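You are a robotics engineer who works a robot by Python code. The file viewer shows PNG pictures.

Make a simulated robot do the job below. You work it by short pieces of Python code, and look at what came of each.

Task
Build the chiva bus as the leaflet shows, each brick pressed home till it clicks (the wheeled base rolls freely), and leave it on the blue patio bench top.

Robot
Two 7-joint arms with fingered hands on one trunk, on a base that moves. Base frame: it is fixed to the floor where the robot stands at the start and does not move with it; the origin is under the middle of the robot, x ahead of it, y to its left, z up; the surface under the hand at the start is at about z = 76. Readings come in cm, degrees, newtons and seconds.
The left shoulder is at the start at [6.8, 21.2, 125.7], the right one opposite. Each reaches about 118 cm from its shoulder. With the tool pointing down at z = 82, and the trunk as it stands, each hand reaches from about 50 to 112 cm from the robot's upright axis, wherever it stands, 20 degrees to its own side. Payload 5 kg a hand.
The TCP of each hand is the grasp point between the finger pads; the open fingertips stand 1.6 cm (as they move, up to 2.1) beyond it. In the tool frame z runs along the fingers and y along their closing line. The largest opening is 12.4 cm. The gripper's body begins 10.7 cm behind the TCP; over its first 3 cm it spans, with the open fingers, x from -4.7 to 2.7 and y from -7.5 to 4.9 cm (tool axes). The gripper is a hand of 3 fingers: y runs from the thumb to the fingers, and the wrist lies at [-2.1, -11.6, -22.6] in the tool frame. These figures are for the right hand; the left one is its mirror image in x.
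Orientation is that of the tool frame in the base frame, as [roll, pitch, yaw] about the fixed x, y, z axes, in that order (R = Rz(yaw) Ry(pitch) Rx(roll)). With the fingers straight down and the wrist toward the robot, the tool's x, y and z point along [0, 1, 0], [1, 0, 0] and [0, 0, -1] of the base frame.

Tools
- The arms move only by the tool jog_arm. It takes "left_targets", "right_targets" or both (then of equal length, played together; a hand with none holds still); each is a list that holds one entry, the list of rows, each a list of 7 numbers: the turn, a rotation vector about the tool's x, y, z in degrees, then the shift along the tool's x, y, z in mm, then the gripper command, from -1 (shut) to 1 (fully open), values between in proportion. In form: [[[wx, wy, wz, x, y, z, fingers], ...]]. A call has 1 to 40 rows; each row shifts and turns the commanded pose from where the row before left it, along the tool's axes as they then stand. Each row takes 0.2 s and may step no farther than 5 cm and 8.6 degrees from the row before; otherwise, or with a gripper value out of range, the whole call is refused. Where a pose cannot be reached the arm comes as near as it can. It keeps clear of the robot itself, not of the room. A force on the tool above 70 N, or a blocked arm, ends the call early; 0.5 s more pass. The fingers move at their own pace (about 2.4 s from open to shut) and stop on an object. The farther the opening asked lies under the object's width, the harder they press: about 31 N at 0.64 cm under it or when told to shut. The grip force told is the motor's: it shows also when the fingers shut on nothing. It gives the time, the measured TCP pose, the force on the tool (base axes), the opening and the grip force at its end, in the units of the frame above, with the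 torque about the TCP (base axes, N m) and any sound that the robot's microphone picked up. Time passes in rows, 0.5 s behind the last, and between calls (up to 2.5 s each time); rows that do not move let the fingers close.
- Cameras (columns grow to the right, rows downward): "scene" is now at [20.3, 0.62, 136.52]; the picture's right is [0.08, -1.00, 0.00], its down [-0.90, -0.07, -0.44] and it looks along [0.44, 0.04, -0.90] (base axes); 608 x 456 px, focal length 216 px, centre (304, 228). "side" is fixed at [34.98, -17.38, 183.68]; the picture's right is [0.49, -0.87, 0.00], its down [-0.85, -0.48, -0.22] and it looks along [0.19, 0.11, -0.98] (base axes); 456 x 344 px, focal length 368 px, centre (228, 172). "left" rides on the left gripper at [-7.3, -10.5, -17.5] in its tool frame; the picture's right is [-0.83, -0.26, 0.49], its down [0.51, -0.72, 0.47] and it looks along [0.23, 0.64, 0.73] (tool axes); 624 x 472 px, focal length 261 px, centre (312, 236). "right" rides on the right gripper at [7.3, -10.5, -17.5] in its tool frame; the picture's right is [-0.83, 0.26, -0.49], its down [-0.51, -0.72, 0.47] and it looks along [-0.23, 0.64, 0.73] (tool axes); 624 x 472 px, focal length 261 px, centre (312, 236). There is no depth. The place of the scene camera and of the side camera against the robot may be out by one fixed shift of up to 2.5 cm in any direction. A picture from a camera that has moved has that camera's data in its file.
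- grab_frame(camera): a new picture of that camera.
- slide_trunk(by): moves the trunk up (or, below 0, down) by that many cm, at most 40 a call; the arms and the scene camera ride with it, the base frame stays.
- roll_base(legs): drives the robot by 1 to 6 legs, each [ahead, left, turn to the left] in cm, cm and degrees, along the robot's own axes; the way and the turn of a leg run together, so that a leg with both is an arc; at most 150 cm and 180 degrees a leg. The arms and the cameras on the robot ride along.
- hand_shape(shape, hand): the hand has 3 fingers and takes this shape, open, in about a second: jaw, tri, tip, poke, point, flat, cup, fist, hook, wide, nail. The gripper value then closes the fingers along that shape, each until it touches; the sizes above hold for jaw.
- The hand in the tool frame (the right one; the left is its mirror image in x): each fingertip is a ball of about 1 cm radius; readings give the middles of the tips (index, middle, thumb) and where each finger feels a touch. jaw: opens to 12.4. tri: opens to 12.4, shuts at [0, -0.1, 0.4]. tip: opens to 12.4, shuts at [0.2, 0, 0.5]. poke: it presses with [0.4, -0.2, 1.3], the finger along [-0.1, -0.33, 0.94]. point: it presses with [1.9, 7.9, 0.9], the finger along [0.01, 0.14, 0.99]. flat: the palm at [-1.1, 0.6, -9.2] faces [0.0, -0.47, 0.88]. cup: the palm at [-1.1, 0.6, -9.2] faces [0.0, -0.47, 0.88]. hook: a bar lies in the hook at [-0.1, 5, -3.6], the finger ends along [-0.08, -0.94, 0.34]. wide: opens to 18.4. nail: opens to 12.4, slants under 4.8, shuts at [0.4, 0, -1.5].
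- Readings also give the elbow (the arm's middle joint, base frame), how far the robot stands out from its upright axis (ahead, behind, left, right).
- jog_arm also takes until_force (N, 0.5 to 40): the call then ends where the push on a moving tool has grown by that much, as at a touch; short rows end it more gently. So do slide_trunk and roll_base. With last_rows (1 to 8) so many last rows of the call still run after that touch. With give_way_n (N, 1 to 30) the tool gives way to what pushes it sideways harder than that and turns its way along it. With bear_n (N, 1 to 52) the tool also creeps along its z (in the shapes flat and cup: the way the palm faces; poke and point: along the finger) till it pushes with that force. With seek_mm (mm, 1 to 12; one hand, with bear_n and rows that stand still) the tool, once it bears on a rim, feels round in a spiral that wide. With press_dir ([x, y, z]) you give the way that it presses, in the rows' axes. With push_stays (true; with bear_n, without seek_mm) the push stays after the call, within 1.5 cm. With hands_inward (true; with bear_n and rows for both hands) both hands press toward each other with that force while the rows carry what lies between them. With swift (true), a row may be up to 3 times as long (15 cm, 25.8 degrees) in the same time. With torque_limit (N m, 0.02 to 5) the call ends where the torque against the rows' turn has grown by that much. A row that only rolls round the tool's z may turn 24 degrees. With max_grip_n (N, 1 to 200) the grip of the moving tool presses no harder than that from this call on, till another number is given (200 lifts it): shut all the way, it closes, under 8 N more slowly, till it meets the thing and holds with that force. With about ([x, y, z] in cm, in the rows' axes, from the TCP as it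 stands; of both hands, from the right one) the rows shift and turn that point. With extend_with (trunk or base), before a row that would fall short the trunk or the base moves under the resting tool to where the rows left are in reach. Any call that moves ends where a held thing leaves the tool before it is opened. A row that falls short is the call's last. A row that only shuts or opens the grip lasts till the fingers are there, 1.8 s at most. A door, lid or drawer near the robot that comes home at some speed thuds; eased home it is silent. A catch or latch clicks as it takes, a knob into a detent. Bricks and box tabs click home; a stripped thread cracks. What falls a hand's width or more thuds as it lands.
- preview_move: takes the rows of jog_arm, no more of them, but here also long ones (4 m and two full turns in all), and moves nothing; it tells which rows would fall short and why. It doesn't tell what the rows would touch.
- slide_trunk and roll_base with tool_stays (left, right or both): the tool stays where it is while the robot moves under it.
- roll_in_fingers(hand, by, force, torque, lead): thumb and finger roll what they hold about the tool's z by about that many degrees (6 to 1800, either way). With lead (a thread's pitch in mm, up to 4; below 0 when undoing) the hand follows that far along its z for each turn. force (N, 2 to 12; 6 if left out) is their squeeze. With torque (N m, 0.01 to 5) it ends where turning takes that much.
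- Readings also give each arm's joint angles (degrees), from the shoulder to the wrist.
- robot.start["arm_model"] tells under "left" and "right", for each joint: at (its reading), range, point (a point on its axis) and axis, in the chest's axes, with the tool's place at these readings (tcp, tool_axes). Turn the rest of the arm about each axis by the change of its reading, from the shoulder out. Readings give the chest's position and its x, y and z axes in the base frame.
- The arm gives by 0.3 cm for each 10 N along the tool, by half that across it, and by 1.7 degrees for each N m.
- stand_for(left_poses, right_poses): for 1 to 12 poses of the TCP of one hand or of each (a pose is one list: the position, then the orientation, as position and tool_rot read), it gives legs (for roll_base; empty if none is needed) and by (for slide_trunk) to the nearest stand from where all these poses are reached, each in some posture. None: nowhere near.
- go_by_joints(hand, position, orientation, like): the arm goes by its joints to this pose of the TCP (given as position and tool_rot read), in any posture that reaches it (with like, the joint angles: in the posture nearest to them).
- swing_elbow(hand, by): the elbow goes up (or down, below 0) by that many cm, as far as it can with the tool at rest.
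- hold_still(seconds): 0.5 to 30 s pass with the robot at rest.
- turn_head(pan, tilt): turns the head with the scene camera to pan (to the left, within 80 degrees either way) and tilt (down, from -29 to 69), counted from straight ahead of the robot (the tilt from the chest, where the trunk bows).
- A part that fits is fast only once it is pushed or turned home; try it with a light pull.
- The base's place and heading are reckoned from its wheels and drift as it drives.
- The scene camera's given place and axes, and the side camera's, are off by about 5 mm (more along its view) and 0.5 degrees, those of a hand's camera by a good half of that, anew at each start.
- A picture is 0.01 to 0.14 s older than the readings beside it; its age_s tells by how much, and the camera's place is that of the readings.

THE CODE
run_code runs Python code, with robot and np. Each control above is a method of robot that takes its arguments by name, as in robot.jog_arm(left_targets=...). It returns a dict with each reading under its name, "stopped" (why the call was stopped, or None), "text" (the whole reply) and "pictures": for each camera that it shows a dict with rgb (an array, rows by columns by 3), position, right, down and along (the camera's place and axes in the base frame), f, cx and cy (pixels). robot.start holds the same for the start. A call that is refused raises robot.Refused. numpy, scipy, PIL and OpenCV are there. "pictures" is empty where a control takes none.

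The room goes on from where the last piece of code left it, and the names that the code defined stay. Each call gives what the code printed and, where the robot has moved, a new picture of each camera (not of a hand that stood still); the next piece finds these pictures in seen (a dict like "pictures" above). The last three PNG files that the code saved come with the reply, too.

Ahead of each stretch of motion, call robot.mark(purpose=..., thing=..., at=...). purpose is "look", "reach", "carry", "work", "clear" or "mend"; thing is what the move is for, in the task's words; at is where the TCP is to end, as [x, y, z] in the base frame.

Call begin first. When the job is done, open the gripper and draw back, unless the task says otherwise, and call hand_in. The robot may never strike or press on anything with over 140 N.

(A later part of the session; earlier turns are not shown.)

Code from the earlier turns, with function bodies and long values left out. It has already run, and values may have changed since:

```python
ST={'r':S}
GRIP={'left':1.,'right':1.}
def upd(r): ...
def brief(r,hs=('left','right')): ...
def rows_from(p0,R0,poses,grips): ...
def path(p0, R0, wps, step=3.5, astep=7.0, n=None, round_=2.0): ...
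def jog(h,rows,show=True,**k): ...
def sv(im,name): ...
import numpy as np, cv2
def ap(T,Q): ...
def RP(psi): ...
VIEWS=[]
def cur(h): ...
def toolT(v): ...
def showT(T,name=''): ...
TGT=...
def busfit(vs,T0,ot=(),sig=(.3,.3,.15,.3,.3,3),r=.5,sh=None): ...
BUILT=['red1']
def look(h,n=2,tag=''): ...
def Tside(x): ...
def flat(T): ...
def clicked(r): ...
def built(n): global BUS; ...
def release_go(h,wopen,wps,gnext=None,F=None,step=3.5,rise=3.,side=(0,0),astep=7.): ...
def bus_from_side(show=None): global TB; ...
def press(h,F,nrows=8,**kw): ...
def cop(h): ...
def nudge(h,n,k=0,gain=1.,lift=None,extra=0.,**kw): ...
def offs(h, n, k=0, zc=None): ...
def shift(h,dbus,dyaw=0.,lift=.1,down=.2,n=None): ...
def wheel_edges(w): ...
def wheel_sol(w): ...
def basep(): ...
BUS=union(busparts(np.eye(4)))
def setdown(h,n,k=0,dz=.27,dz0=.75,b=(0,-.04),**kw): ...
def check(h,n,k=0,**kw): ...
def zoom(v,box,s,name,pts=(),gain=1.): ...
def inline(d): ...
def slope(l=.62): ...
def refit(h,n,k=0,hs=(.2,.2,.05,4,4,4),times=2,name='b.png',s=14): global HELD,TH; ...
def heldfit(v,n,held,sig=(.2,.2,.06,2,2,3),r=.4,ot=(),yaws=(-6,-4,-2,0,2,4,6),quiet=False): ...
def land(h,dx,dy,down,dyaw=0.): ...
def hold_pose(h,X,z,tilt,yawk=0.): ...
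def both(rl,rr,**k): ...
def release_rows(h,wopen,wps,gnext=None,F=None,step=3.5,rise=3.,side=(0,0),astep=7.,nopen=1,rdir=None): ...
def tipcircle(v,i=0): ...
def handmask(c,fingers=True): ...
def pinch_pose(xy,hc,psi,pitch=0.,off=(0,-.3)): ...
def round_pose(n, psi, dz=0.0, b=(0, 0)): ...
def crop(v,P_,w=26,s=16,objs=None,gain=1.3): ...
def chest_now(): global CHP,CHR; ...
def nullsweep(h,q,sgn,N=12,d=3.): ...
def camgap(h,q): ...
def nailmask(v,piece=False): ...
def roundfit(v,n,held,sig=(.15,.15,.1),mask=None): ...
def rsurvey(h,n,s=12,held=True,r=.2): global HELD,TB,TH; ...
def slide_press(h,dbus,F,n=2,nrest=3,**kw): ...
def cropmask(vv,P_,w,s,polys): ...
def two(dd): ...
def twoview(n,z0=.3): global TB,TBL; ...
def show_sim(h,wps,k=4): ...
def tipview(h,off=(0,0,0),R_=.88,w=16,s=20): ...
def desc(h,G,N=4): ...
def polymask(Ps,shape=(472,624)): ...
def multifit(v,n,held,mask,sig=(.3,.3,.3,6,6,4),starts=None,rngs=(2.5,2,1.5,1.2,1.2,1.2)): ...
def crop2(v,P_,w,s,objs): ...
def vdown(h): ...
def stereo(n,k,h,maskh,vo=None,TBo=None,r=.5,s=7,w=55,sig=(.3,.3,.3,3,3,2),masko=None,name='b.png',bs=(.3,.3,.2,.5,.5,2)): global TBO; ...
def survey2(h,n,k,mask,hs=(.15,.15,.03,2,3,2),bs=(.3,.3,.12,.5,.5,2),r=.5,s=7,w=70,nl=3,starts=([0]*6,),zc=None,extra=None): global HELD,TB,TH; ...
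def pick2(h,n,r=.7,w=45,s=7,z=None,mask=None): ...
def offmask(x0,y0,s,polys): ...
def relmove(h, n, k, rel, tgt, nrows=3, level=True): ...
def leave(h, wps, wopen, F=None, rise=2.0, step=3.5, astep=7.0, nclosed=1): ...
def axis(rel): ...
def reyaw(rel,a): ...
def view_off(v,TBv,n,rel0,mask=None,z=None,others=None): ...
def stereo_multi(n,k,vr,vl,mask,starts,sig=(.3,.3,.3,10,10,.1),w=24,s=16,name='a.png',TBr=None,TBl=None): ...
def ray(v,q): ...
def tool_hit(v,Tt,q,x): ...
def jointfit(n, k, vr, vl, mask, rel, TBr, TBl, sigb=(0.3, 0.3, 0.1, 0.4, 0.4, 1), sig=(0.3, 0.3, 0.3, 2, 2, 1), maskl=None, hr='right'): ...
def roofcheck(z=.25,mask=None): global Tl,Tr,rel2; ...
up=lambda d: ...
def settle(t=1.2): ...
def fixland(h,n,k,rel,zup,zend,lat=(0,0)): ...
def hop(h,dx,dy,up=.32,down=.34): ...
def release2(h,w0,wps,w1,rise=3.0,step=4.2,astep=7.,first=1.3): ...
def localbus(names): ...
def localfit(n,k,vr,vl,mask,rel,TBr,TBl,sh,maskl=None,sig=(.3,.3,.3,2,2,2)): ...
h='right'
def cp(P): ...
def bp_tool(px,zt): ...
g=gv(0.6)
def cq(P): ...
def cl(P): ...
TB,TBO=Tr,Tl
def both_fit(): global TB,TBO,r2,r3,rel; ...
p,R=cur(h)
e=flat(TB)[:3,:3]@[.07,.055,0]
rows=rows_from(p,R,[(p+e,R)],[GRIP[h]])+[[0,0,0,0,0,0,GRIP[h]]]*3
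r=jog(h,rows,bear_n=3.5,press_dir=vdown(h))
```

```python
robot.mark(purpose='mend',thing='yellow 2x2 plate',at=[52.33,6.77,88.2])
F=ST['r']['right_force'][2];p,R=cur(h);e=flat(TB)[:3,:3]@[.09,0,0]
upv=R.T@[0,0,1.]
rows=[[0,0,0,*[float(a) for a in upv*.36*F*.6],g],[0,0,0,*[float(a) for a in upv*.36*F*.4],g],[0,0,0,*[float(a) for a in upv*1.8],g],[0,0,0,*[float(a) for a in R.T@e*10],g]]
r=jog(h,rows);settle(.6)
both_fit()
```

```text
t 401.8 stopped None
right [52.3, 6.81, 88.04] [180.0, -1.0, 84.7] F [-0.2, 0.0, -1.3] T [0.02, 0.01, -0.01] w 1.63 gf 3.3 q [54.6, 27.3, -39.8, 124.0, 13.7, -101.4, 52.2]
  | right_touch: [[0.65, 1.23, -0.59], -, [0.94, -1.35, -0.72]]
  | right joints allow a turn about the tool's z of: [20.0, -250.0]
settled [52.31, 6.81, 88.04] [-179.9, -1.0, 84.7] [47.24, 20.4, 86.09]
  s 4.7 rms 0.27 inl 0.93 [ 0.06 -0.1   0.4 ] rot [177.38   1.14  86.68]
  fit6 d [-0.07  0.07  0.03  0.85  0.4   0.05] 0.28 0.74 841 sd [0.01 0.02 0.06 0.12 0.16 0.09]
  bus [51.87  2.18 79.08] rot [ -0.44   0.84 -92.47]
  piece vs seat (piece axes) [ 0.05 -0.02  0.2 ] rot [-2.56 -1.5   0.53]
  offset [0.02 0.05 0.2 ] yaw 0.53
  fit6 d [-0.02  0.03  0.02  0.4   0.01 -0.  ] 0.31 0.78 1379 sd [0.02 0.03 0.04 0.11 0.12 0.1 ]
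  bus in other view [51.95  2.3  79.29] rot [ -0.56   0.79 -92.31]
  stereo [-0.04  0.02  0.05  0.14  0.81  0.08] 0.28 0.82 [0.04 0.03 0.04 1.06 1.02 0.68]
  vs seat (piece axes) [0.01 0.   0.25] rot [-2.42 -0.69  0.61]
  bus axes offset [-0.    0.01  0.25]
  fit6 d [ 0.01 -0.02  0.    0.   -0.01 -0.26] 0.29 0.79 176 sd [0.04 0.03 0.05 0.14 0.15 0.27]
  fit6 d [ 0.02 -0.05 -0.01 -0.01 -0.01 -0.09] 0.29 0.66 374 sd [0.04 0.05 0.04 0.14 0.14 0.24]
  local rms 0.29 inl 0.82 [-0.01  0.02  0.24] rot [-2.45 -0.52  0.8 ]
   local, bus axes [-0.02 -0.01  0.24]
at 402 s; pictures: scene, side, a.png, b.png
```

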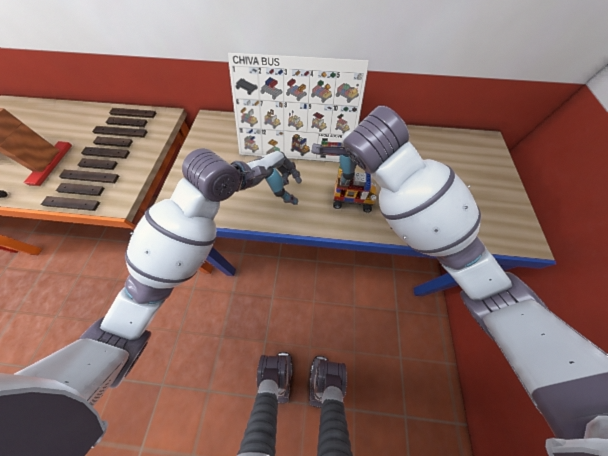

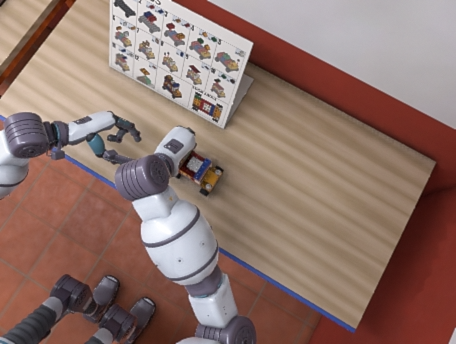

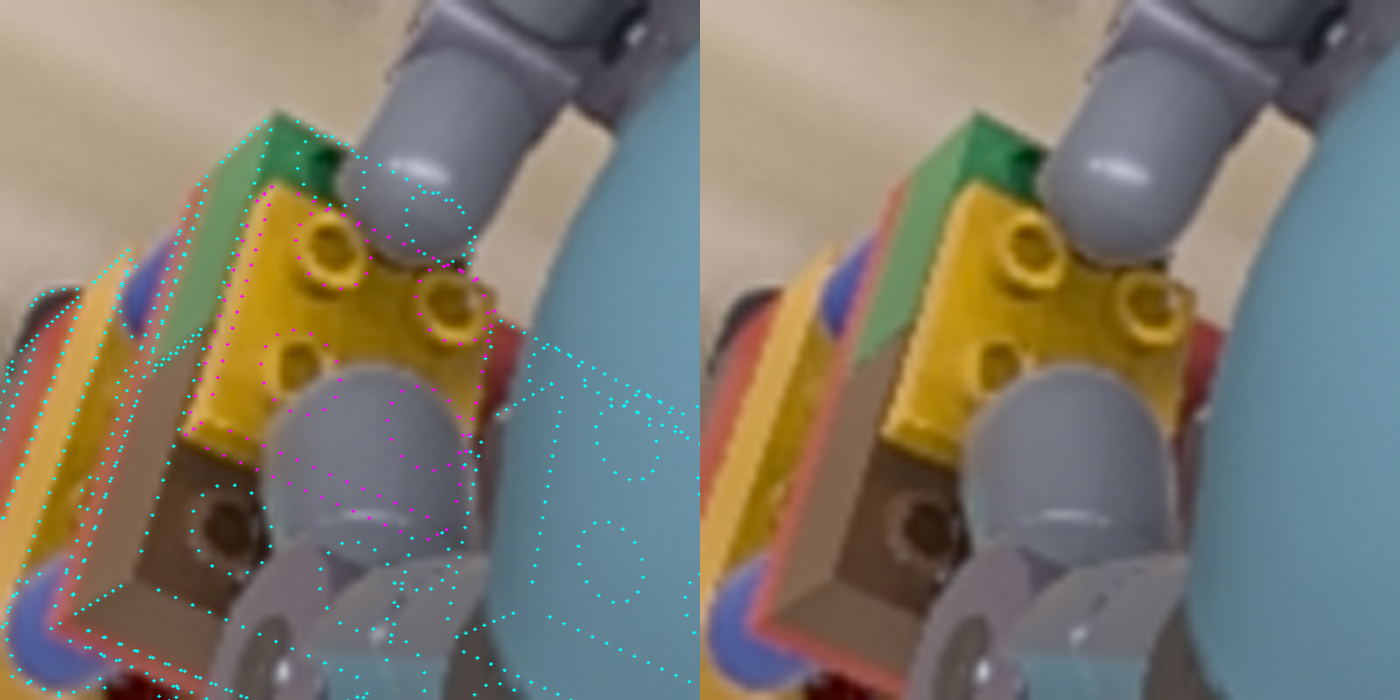

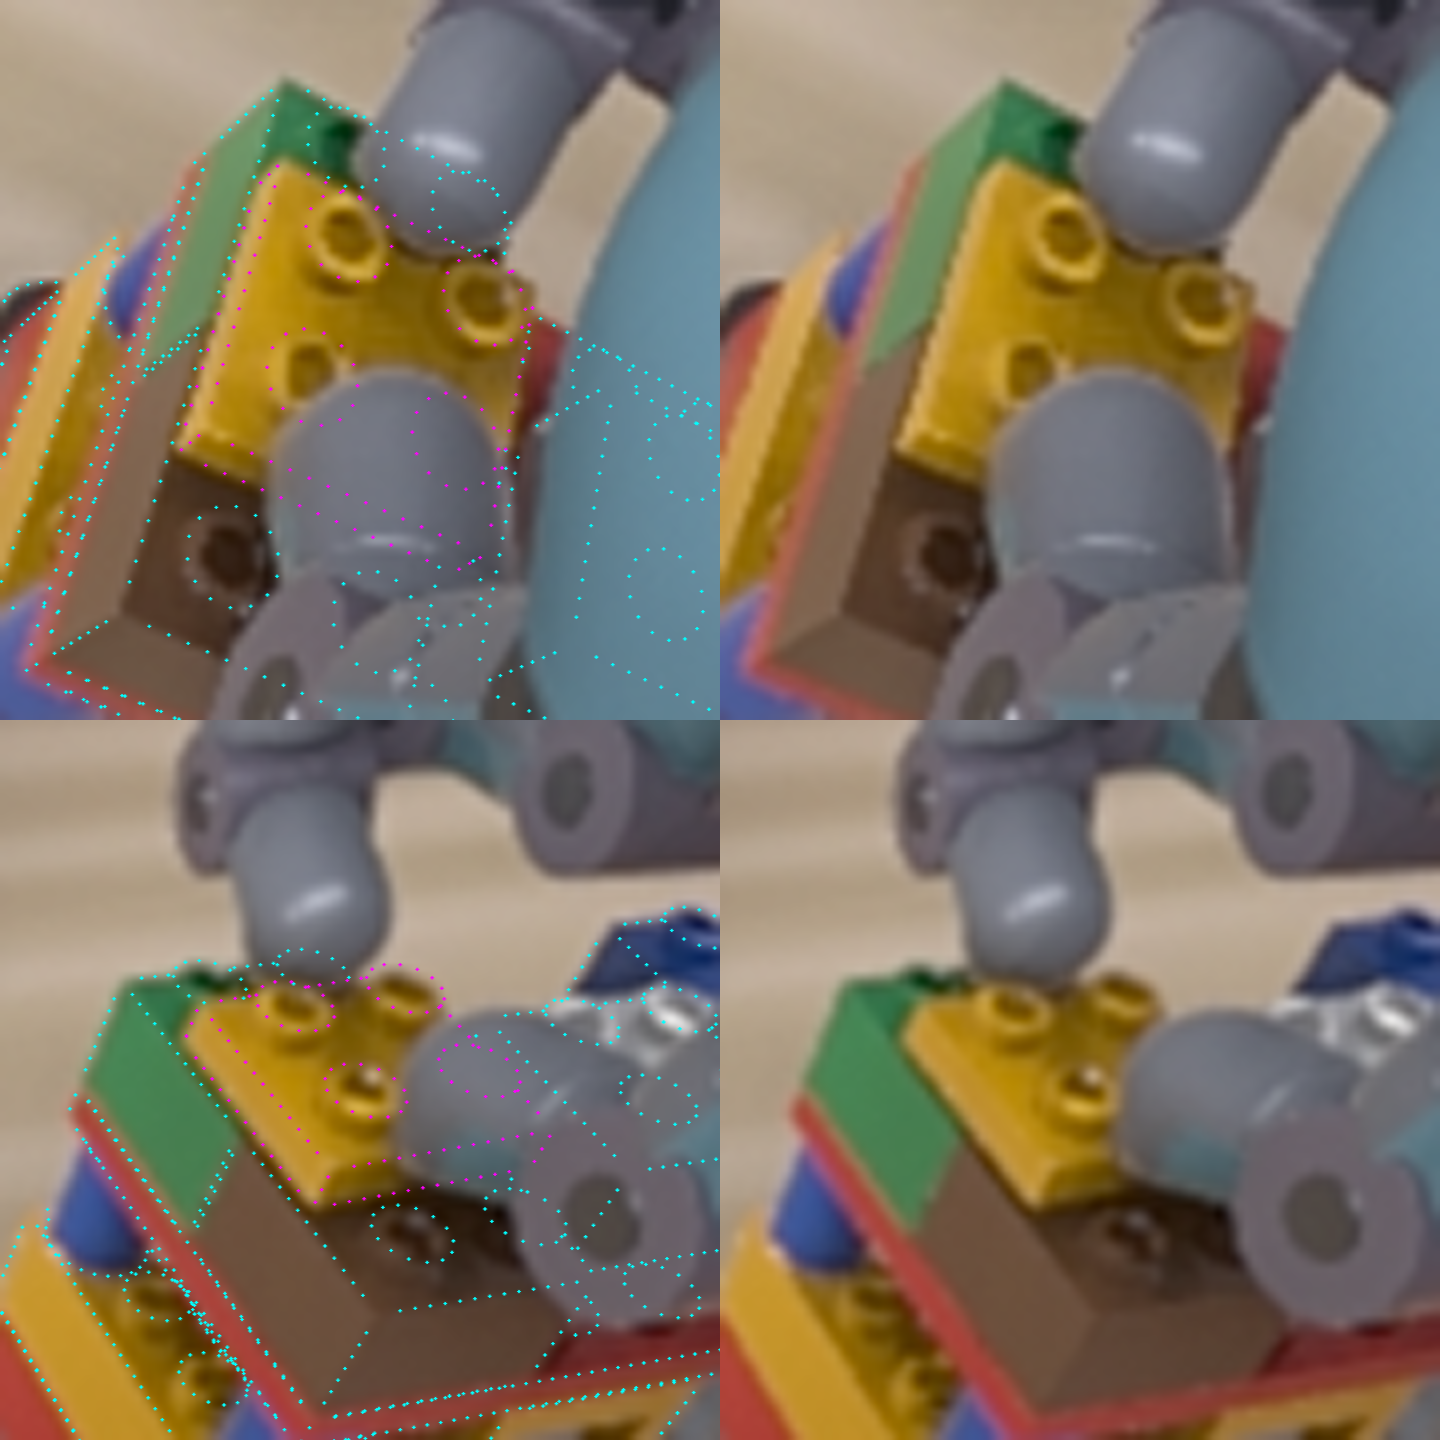

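```python
robot.mark(purpose='work',thing='yellow 2x2 plate',at=[52.33,6.8,87.65])
ok=press(h,18,9,press_dir=vdown(h))
both_fit()
```

```text
t 404.4 stopped None
right [52.41, 6.82, 87.48] [179.8, -1.3, 84.5] F [-0.4, -0.2, 17.6] T [0.09, 0.0, 0.0] w 1.91 gf 7.0 q [54.1, 27.3, -39.7, 123.6, 13.4, -100.3, 52.2]
  | right_touch: [[0.97, 1.18, -0.67], -, [0.39, -1.34, -0.71]]
  | right joints allow a turn about the tool's z of: [20.0, -250.0]
  | heard: click
CLICK
  s 4.7 rms 0.27 inl 0.91 [ 0.05 -0.05  0.39] rot [177.64   1.19  86.94]
  fit6 d [ 0.03 -0.01 -0.02  0.23  0.4  -0.11] 0.28 0.74 830 sd [0.01 0.02 0.06 0.11 0.17 0.09]
  bus [51.96  2.23 79.06] rot [ -0.41   0.21 -92.58]
  piece vs seat (piece axes) [ 0.12 -0.08 -0.21] rot [-1.43 -1.77  0.31]
  offset [ 0.08  0.12 -0.21] yaw 0.31
  fit6 d [ 0.09 -0.15 -0.1  -0.32  0.08 -0.01] 0.31 0.77 1398 sd [0.02 0.03 0.04 0.12 0.12 0.1 ]
  bus in other view [51.94  2.45 79.19] rot [ -0.63   0.46 -92.31]
  stereo [-0.09  0.06  0.14  0.83  0.15  0.24] 0.29 0.83 [0.04 0.03 0.04 1.01 0.98 0.63]
  vs seat (piece axes) [ 0.03 -0.01 -0.06] rot [-0.6  -1.62  0.53]
  bus axes offset [ 0.01  0.03 -0.06]
  fit6 d [ 0.01 -0.02 -0.   -0.02  0.   -0.2 ] 0.26 0.8 169 sd [0.05 0.03 0.05 0.14 0.15 0.26]
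  fit6 d [ 0.02 -0.06 -0.01 -0.01 -0.   -0.16] 0.3 0.59 384 sd [0.04 0.05 0.04 0.14 0.14 0.24]
  local rms 0.30 inl 0.82 [ 0.03 -0.   -0.1 ] rot [-0.69 -1.65  0.6 ]
   local, bus axes [ 0.    0.03 -0.1 ]
at 404 s; pictures: scene, right, side, a.png, b.png
```

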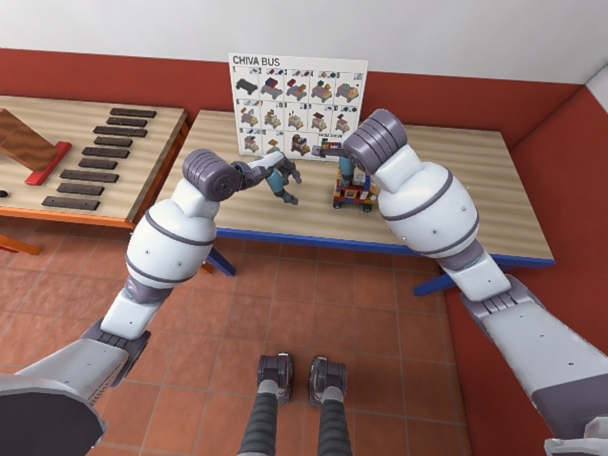

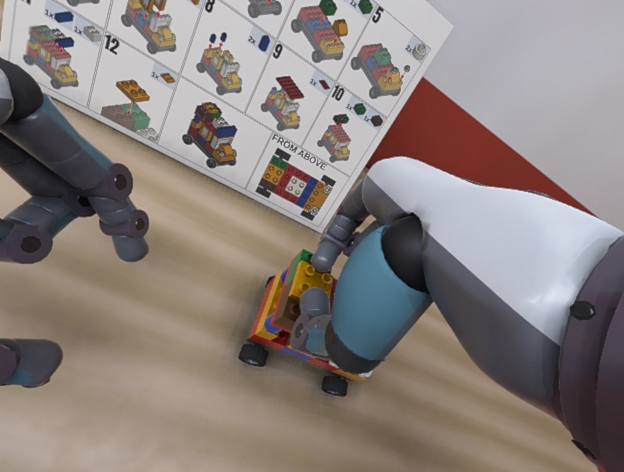

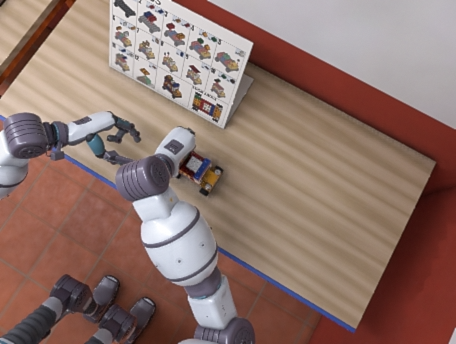

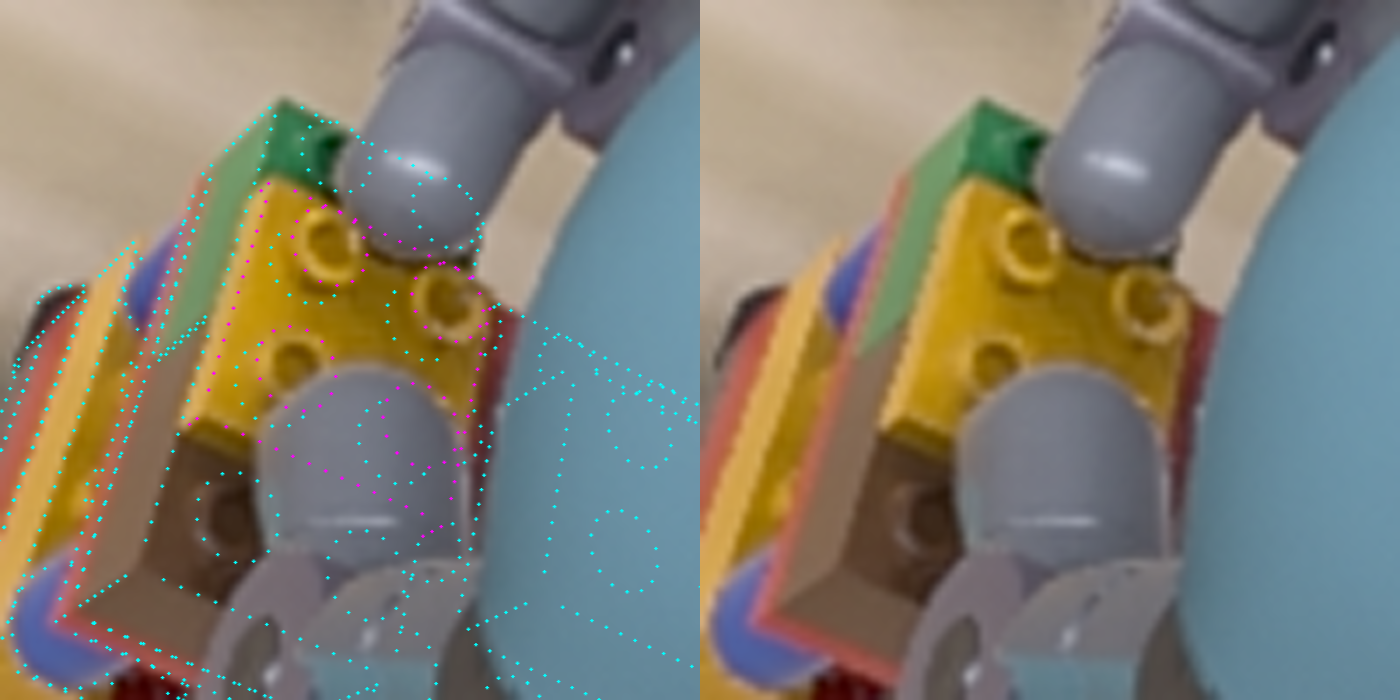

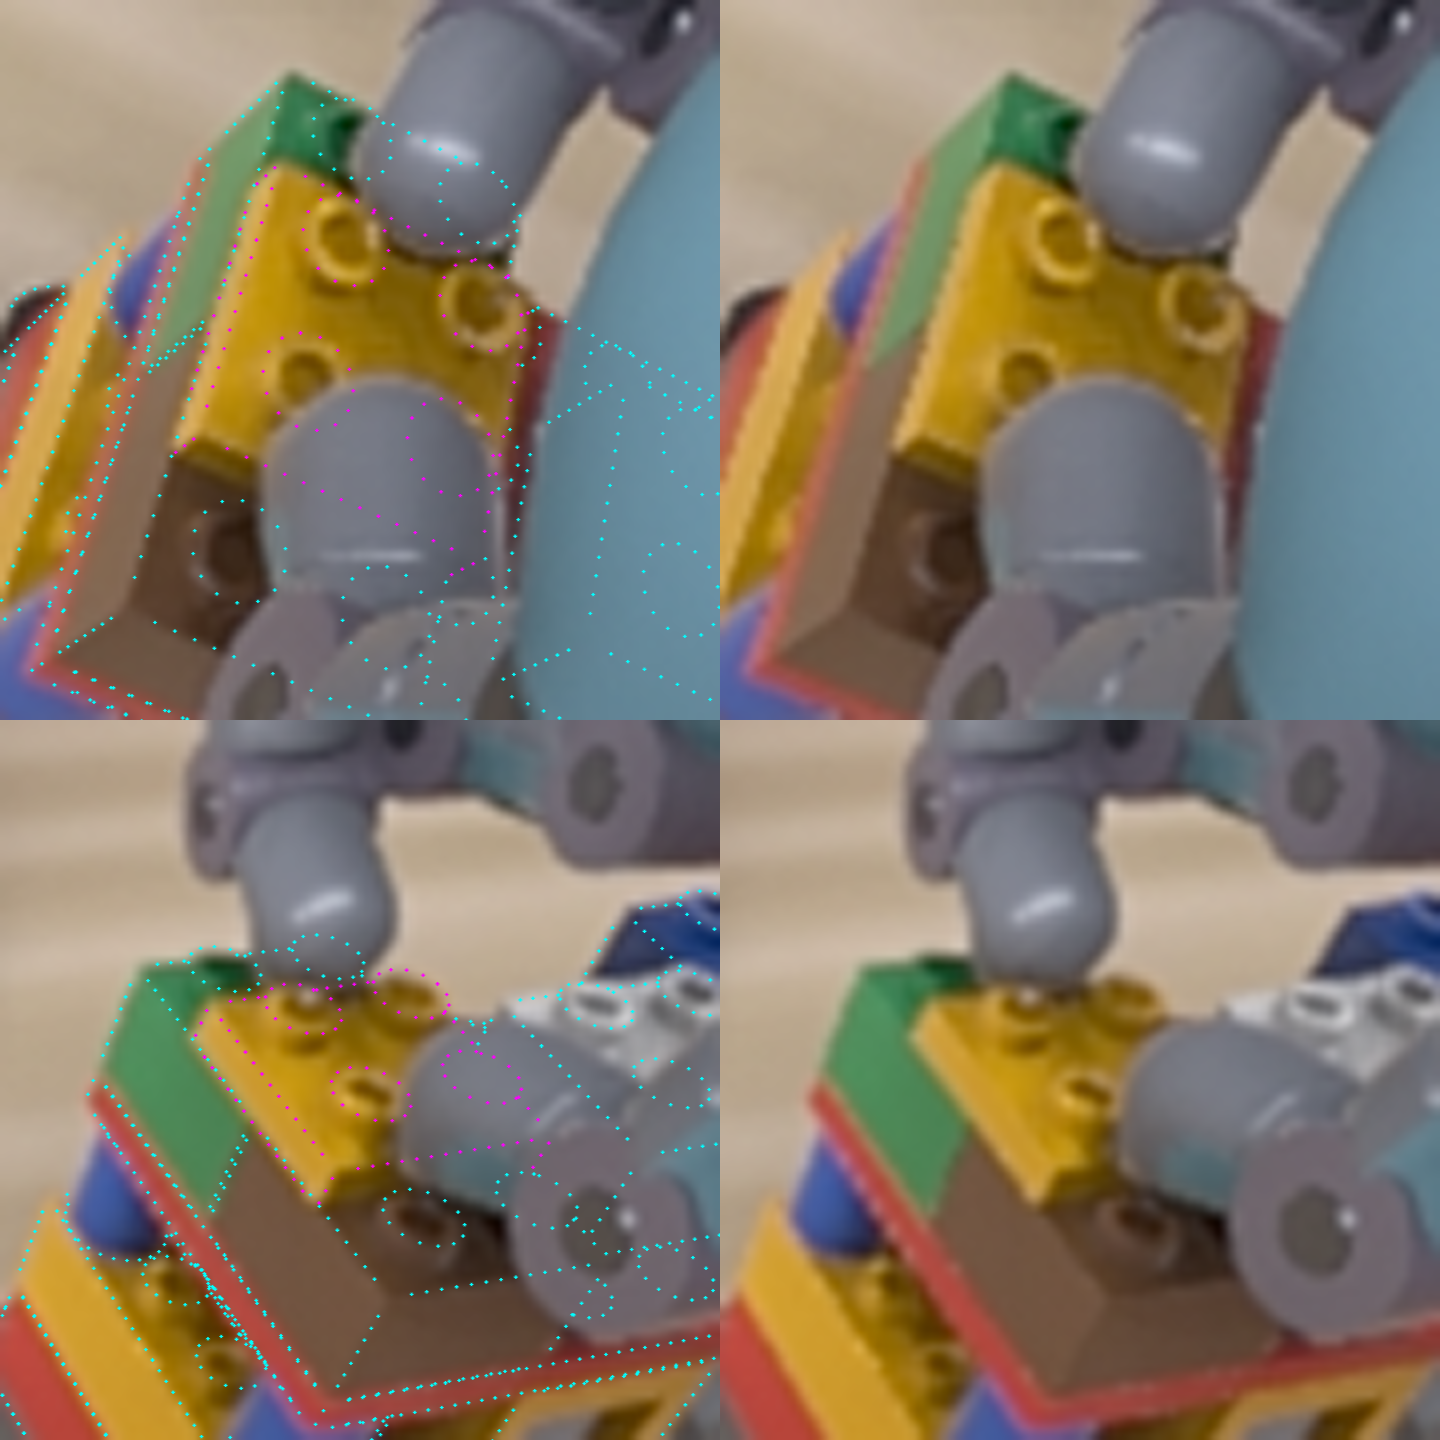

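```python
built('yplate');p,R=cur('right');pl,Rl=cur('left')
GR=(np.array([45.,-16.,97.]),RP(15))
rr=release2('right',2.9,[(p+[-.8,-3,7],RP(0)),GR],12.4,rise=3.4,step=3.8)
GL=(np.array([42.5,25.,95.]),Rl)
ps=path(pl,Rl,[GL],n=len(rr)-2)
rl=[[0,0,0,0,0,0,GRIP['left']]]*2+rows_from(pl,Rl,ps,[1.]*len(ps))
print(len(rr),len(rl),robot.preview_move(left_targets=[rl],right_targets=[rr])['text'][:500])
robot.mark(purpose='clear',thing='chiva bus',at=[float(a) for a in GR[0]])
r=upd(robot.jog_arm(left_targets=[rl],right_targets=[rr]));GRIP['left']=GRIP['right']=1.;brief(r)
vr=look('right',n=3,tag='final R');vl=look('left',n=3,tag='final L')
Tr=busfit([vr],flat(TB),[],sig=(.5,.5,.3,.5,.5,2),r=1.);Tl=busfit([vl],flat(TBO),[],sig=(.5,.5,.3,.5,.5,2),r=1.);showT(Tr,'R');showT(Tl,'L')
sv(np.vstack([crop2(vr,ap(Tr,[0,0,3.5]),70,5,[(BUS,Tr)]),crop2(vl,ap(Tl,[0,0,3.5]),70,5,[(BUS,Tl)])]),'a.png')
```

```text
12 12 every row is in reach
left fingertips at the last pose, as now bent (base frame): [[46.3, 24.6, 94.5], [42.3, 29.4, 98.8], [38.8, 25.0, 94.7]]
right fingertips at the last pose, as now bent (base frame): [[46.6, -15.1, 98.3], [45.0, -17.4, 103.7], [42.9, -16.3, 98.4]]
t 408.2 stopped None
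left [42.84, 24.94, 95.0] [-179.5, 35.1, 87.7] F [1.0, -0.8, 0.3] T [-0.02, 0.03, -0.04] w 11.07 gf 0.0 q [32.3, 33.1, -9.5, 138.1, 45.9, -80.7, 49.9]
right [45.08, -16.09, 96.73] [-179.5, 0.1, 105.0] F [0.6, 0.3, 0.2] T [-0.01, -0.01, -0.02] w 10.96 gf 0.2 q [36.6, 57.1, -5.8, 134.0, 52.8, -84.0, 26.0]
  | left joints allow a turn about the tool's z of: [230.0, -100.0]
  | right joints allow a turn about the tool's z of: [120.0, -220.0]
  fit6 d [-0.06 -0.05 -0.07 -0.36  0.55 -0.16] 0.31 0.75 2225 sd [0.02 0.02 0.03 0.12 0.12 0.1 ]
  fit6 d [-0.16  0.29  0.23  0.3   0.23  0.03] 0.33 0.73 1935 sd [0.03 0.04 0.05 0.13 0.14 0.13]
  R [51.86  2.06 78.99] rot [ -0.53  -0.38 -92.75]
  L [51.98  2.39 79.42] rot [ -0.24   0.3  -92.28]
at 411 s; pictures: scene, right, left, side, a.png
```

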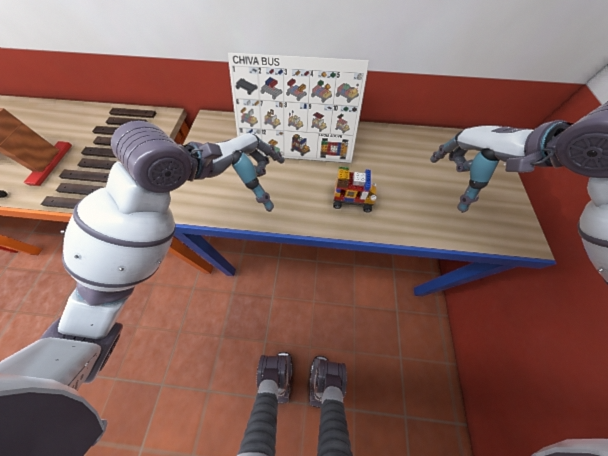

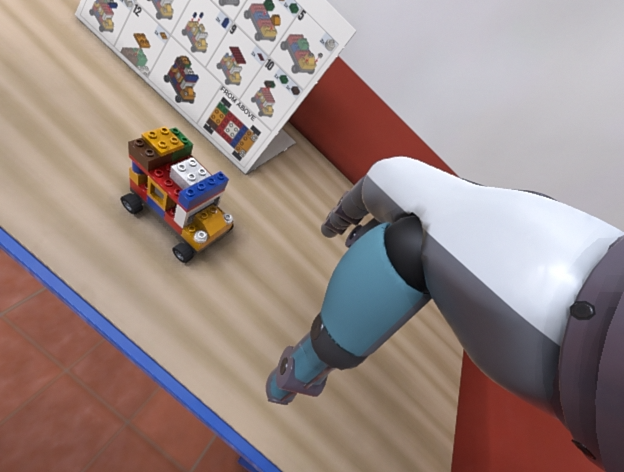

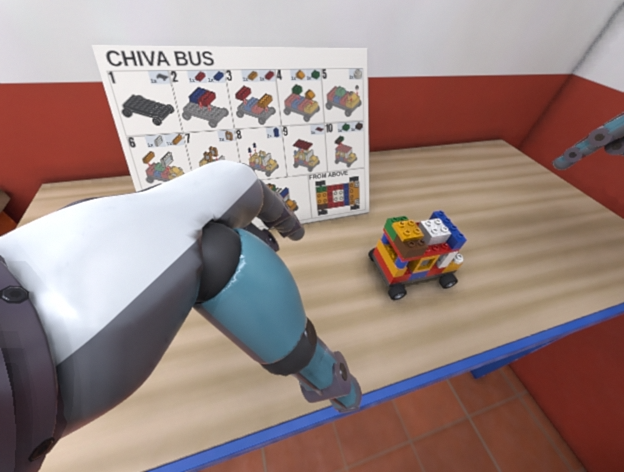

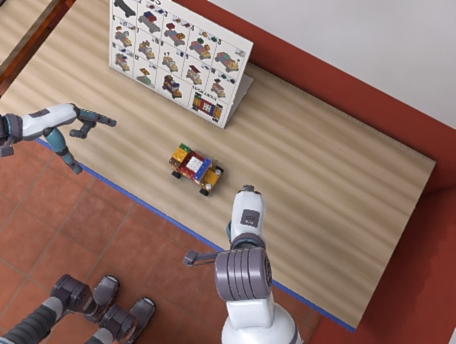

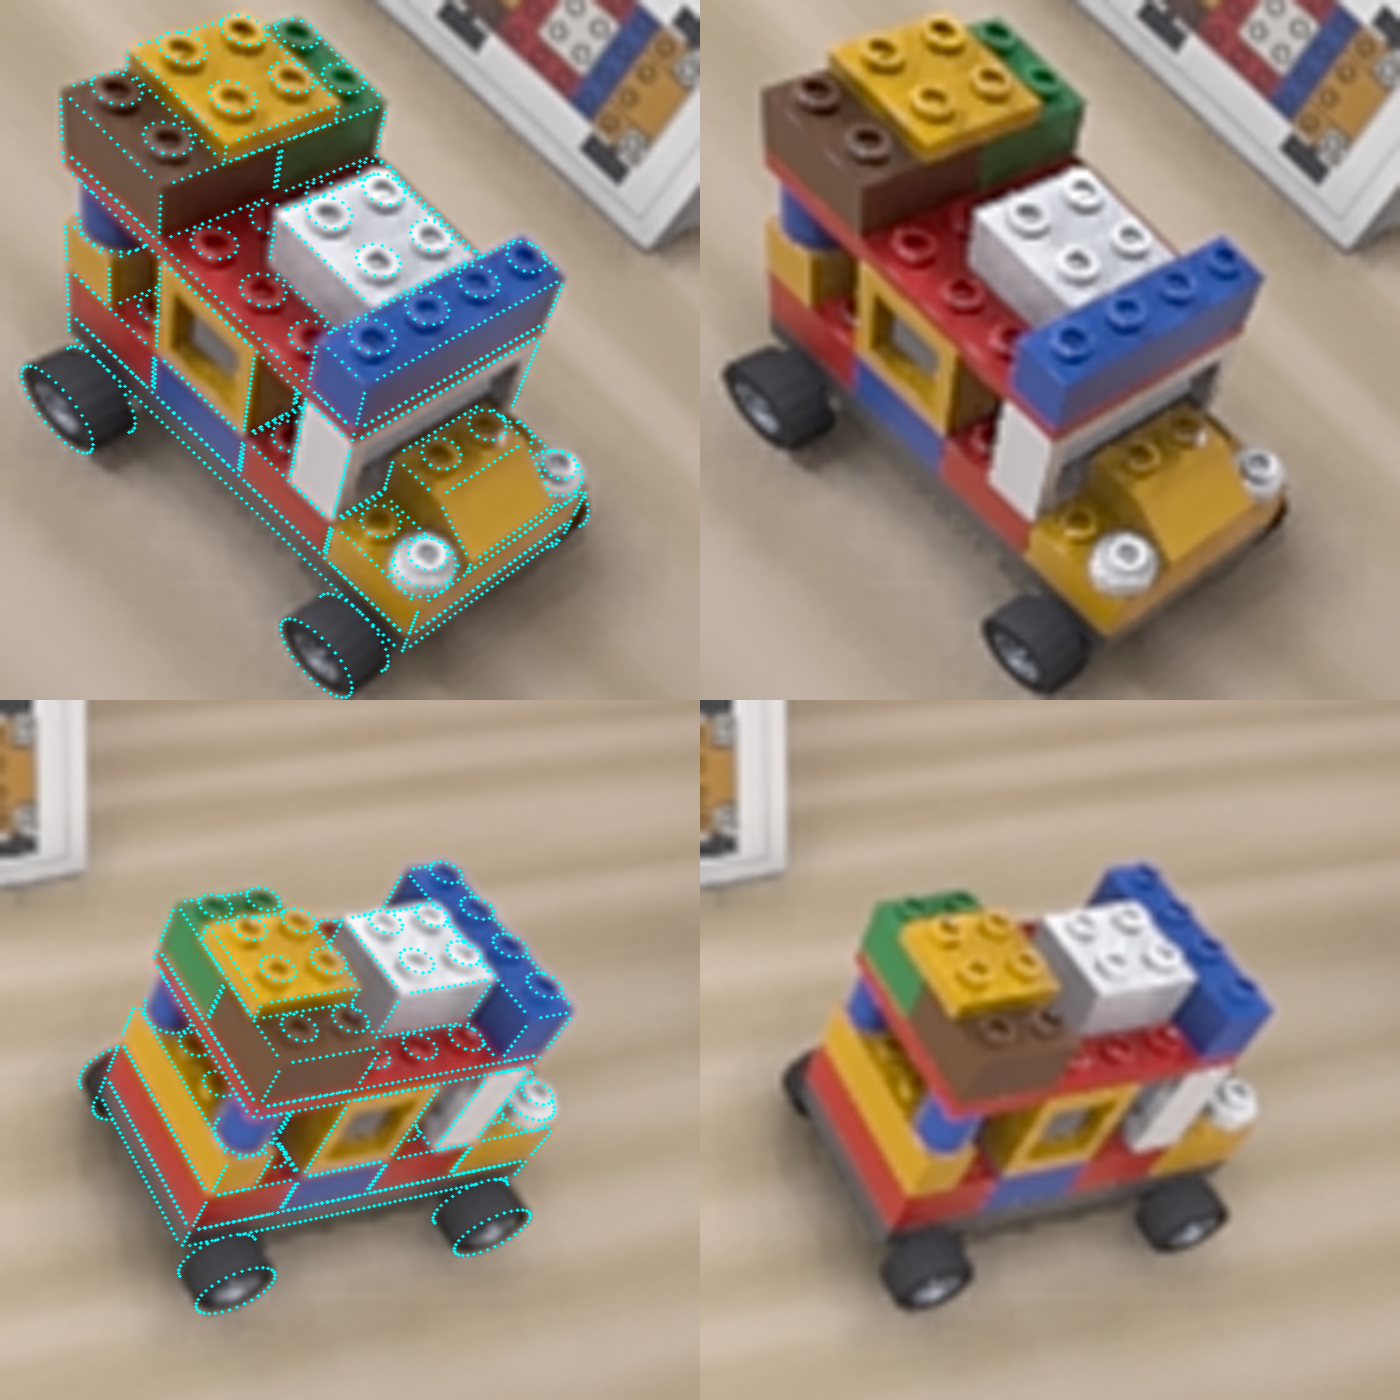

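```python
cand=[v_ for v_ in VIEWS if v_.get('tag')=='blue14 over']
vv=cand[0]
a=zoom(vv,(120,50,310,210),7,None,gain=1.1)
sv(a,'a.png')
v2=look('right',n=3,tag='final R2');T2=busfit([v2],flat(Tr),[],sig=(.5,.5,.3,.5,.5,2),r=.6);showT(T2,'R again')
print(len(BUILT),BUILT,[k for k in TGT if k not in BUILT])
```

```text
fit6 d [-0.05 -0.05  0.03 -0.34  0.53  0.01] 0.31 0.74 2225 sd [0.02 0.02 0.03 0.12 0.12 0.1 ]
  R again [51.85  2.06 79.02] rot [ -0.51  -0.36 -92.74]
20 ['red1', 'blue24', 'yel24', 'red2', 'green1', 'slope', 'wr1', 'wr2', 'screen', 'yel14', 'win1', 'win2', 'br1', 'br2', 'roof', 'green2', 'brown', 'white', 'blue14', 'yplate'] []
at 414 s; pictures: a.png
```

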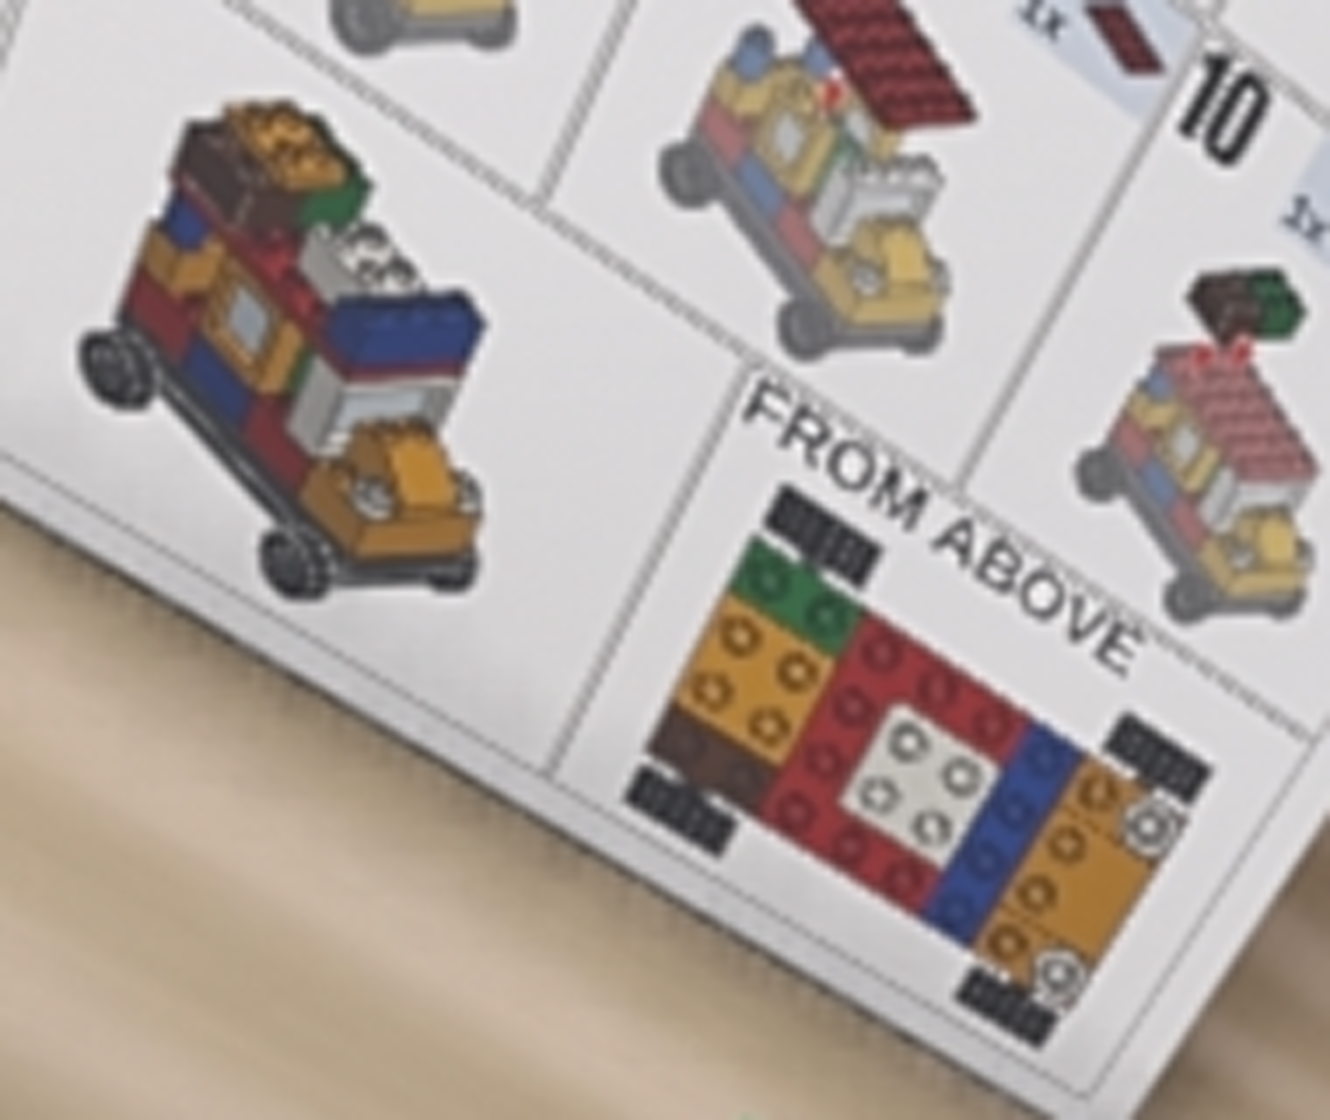

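Request:
hand_in()

```text
Handed in.
```

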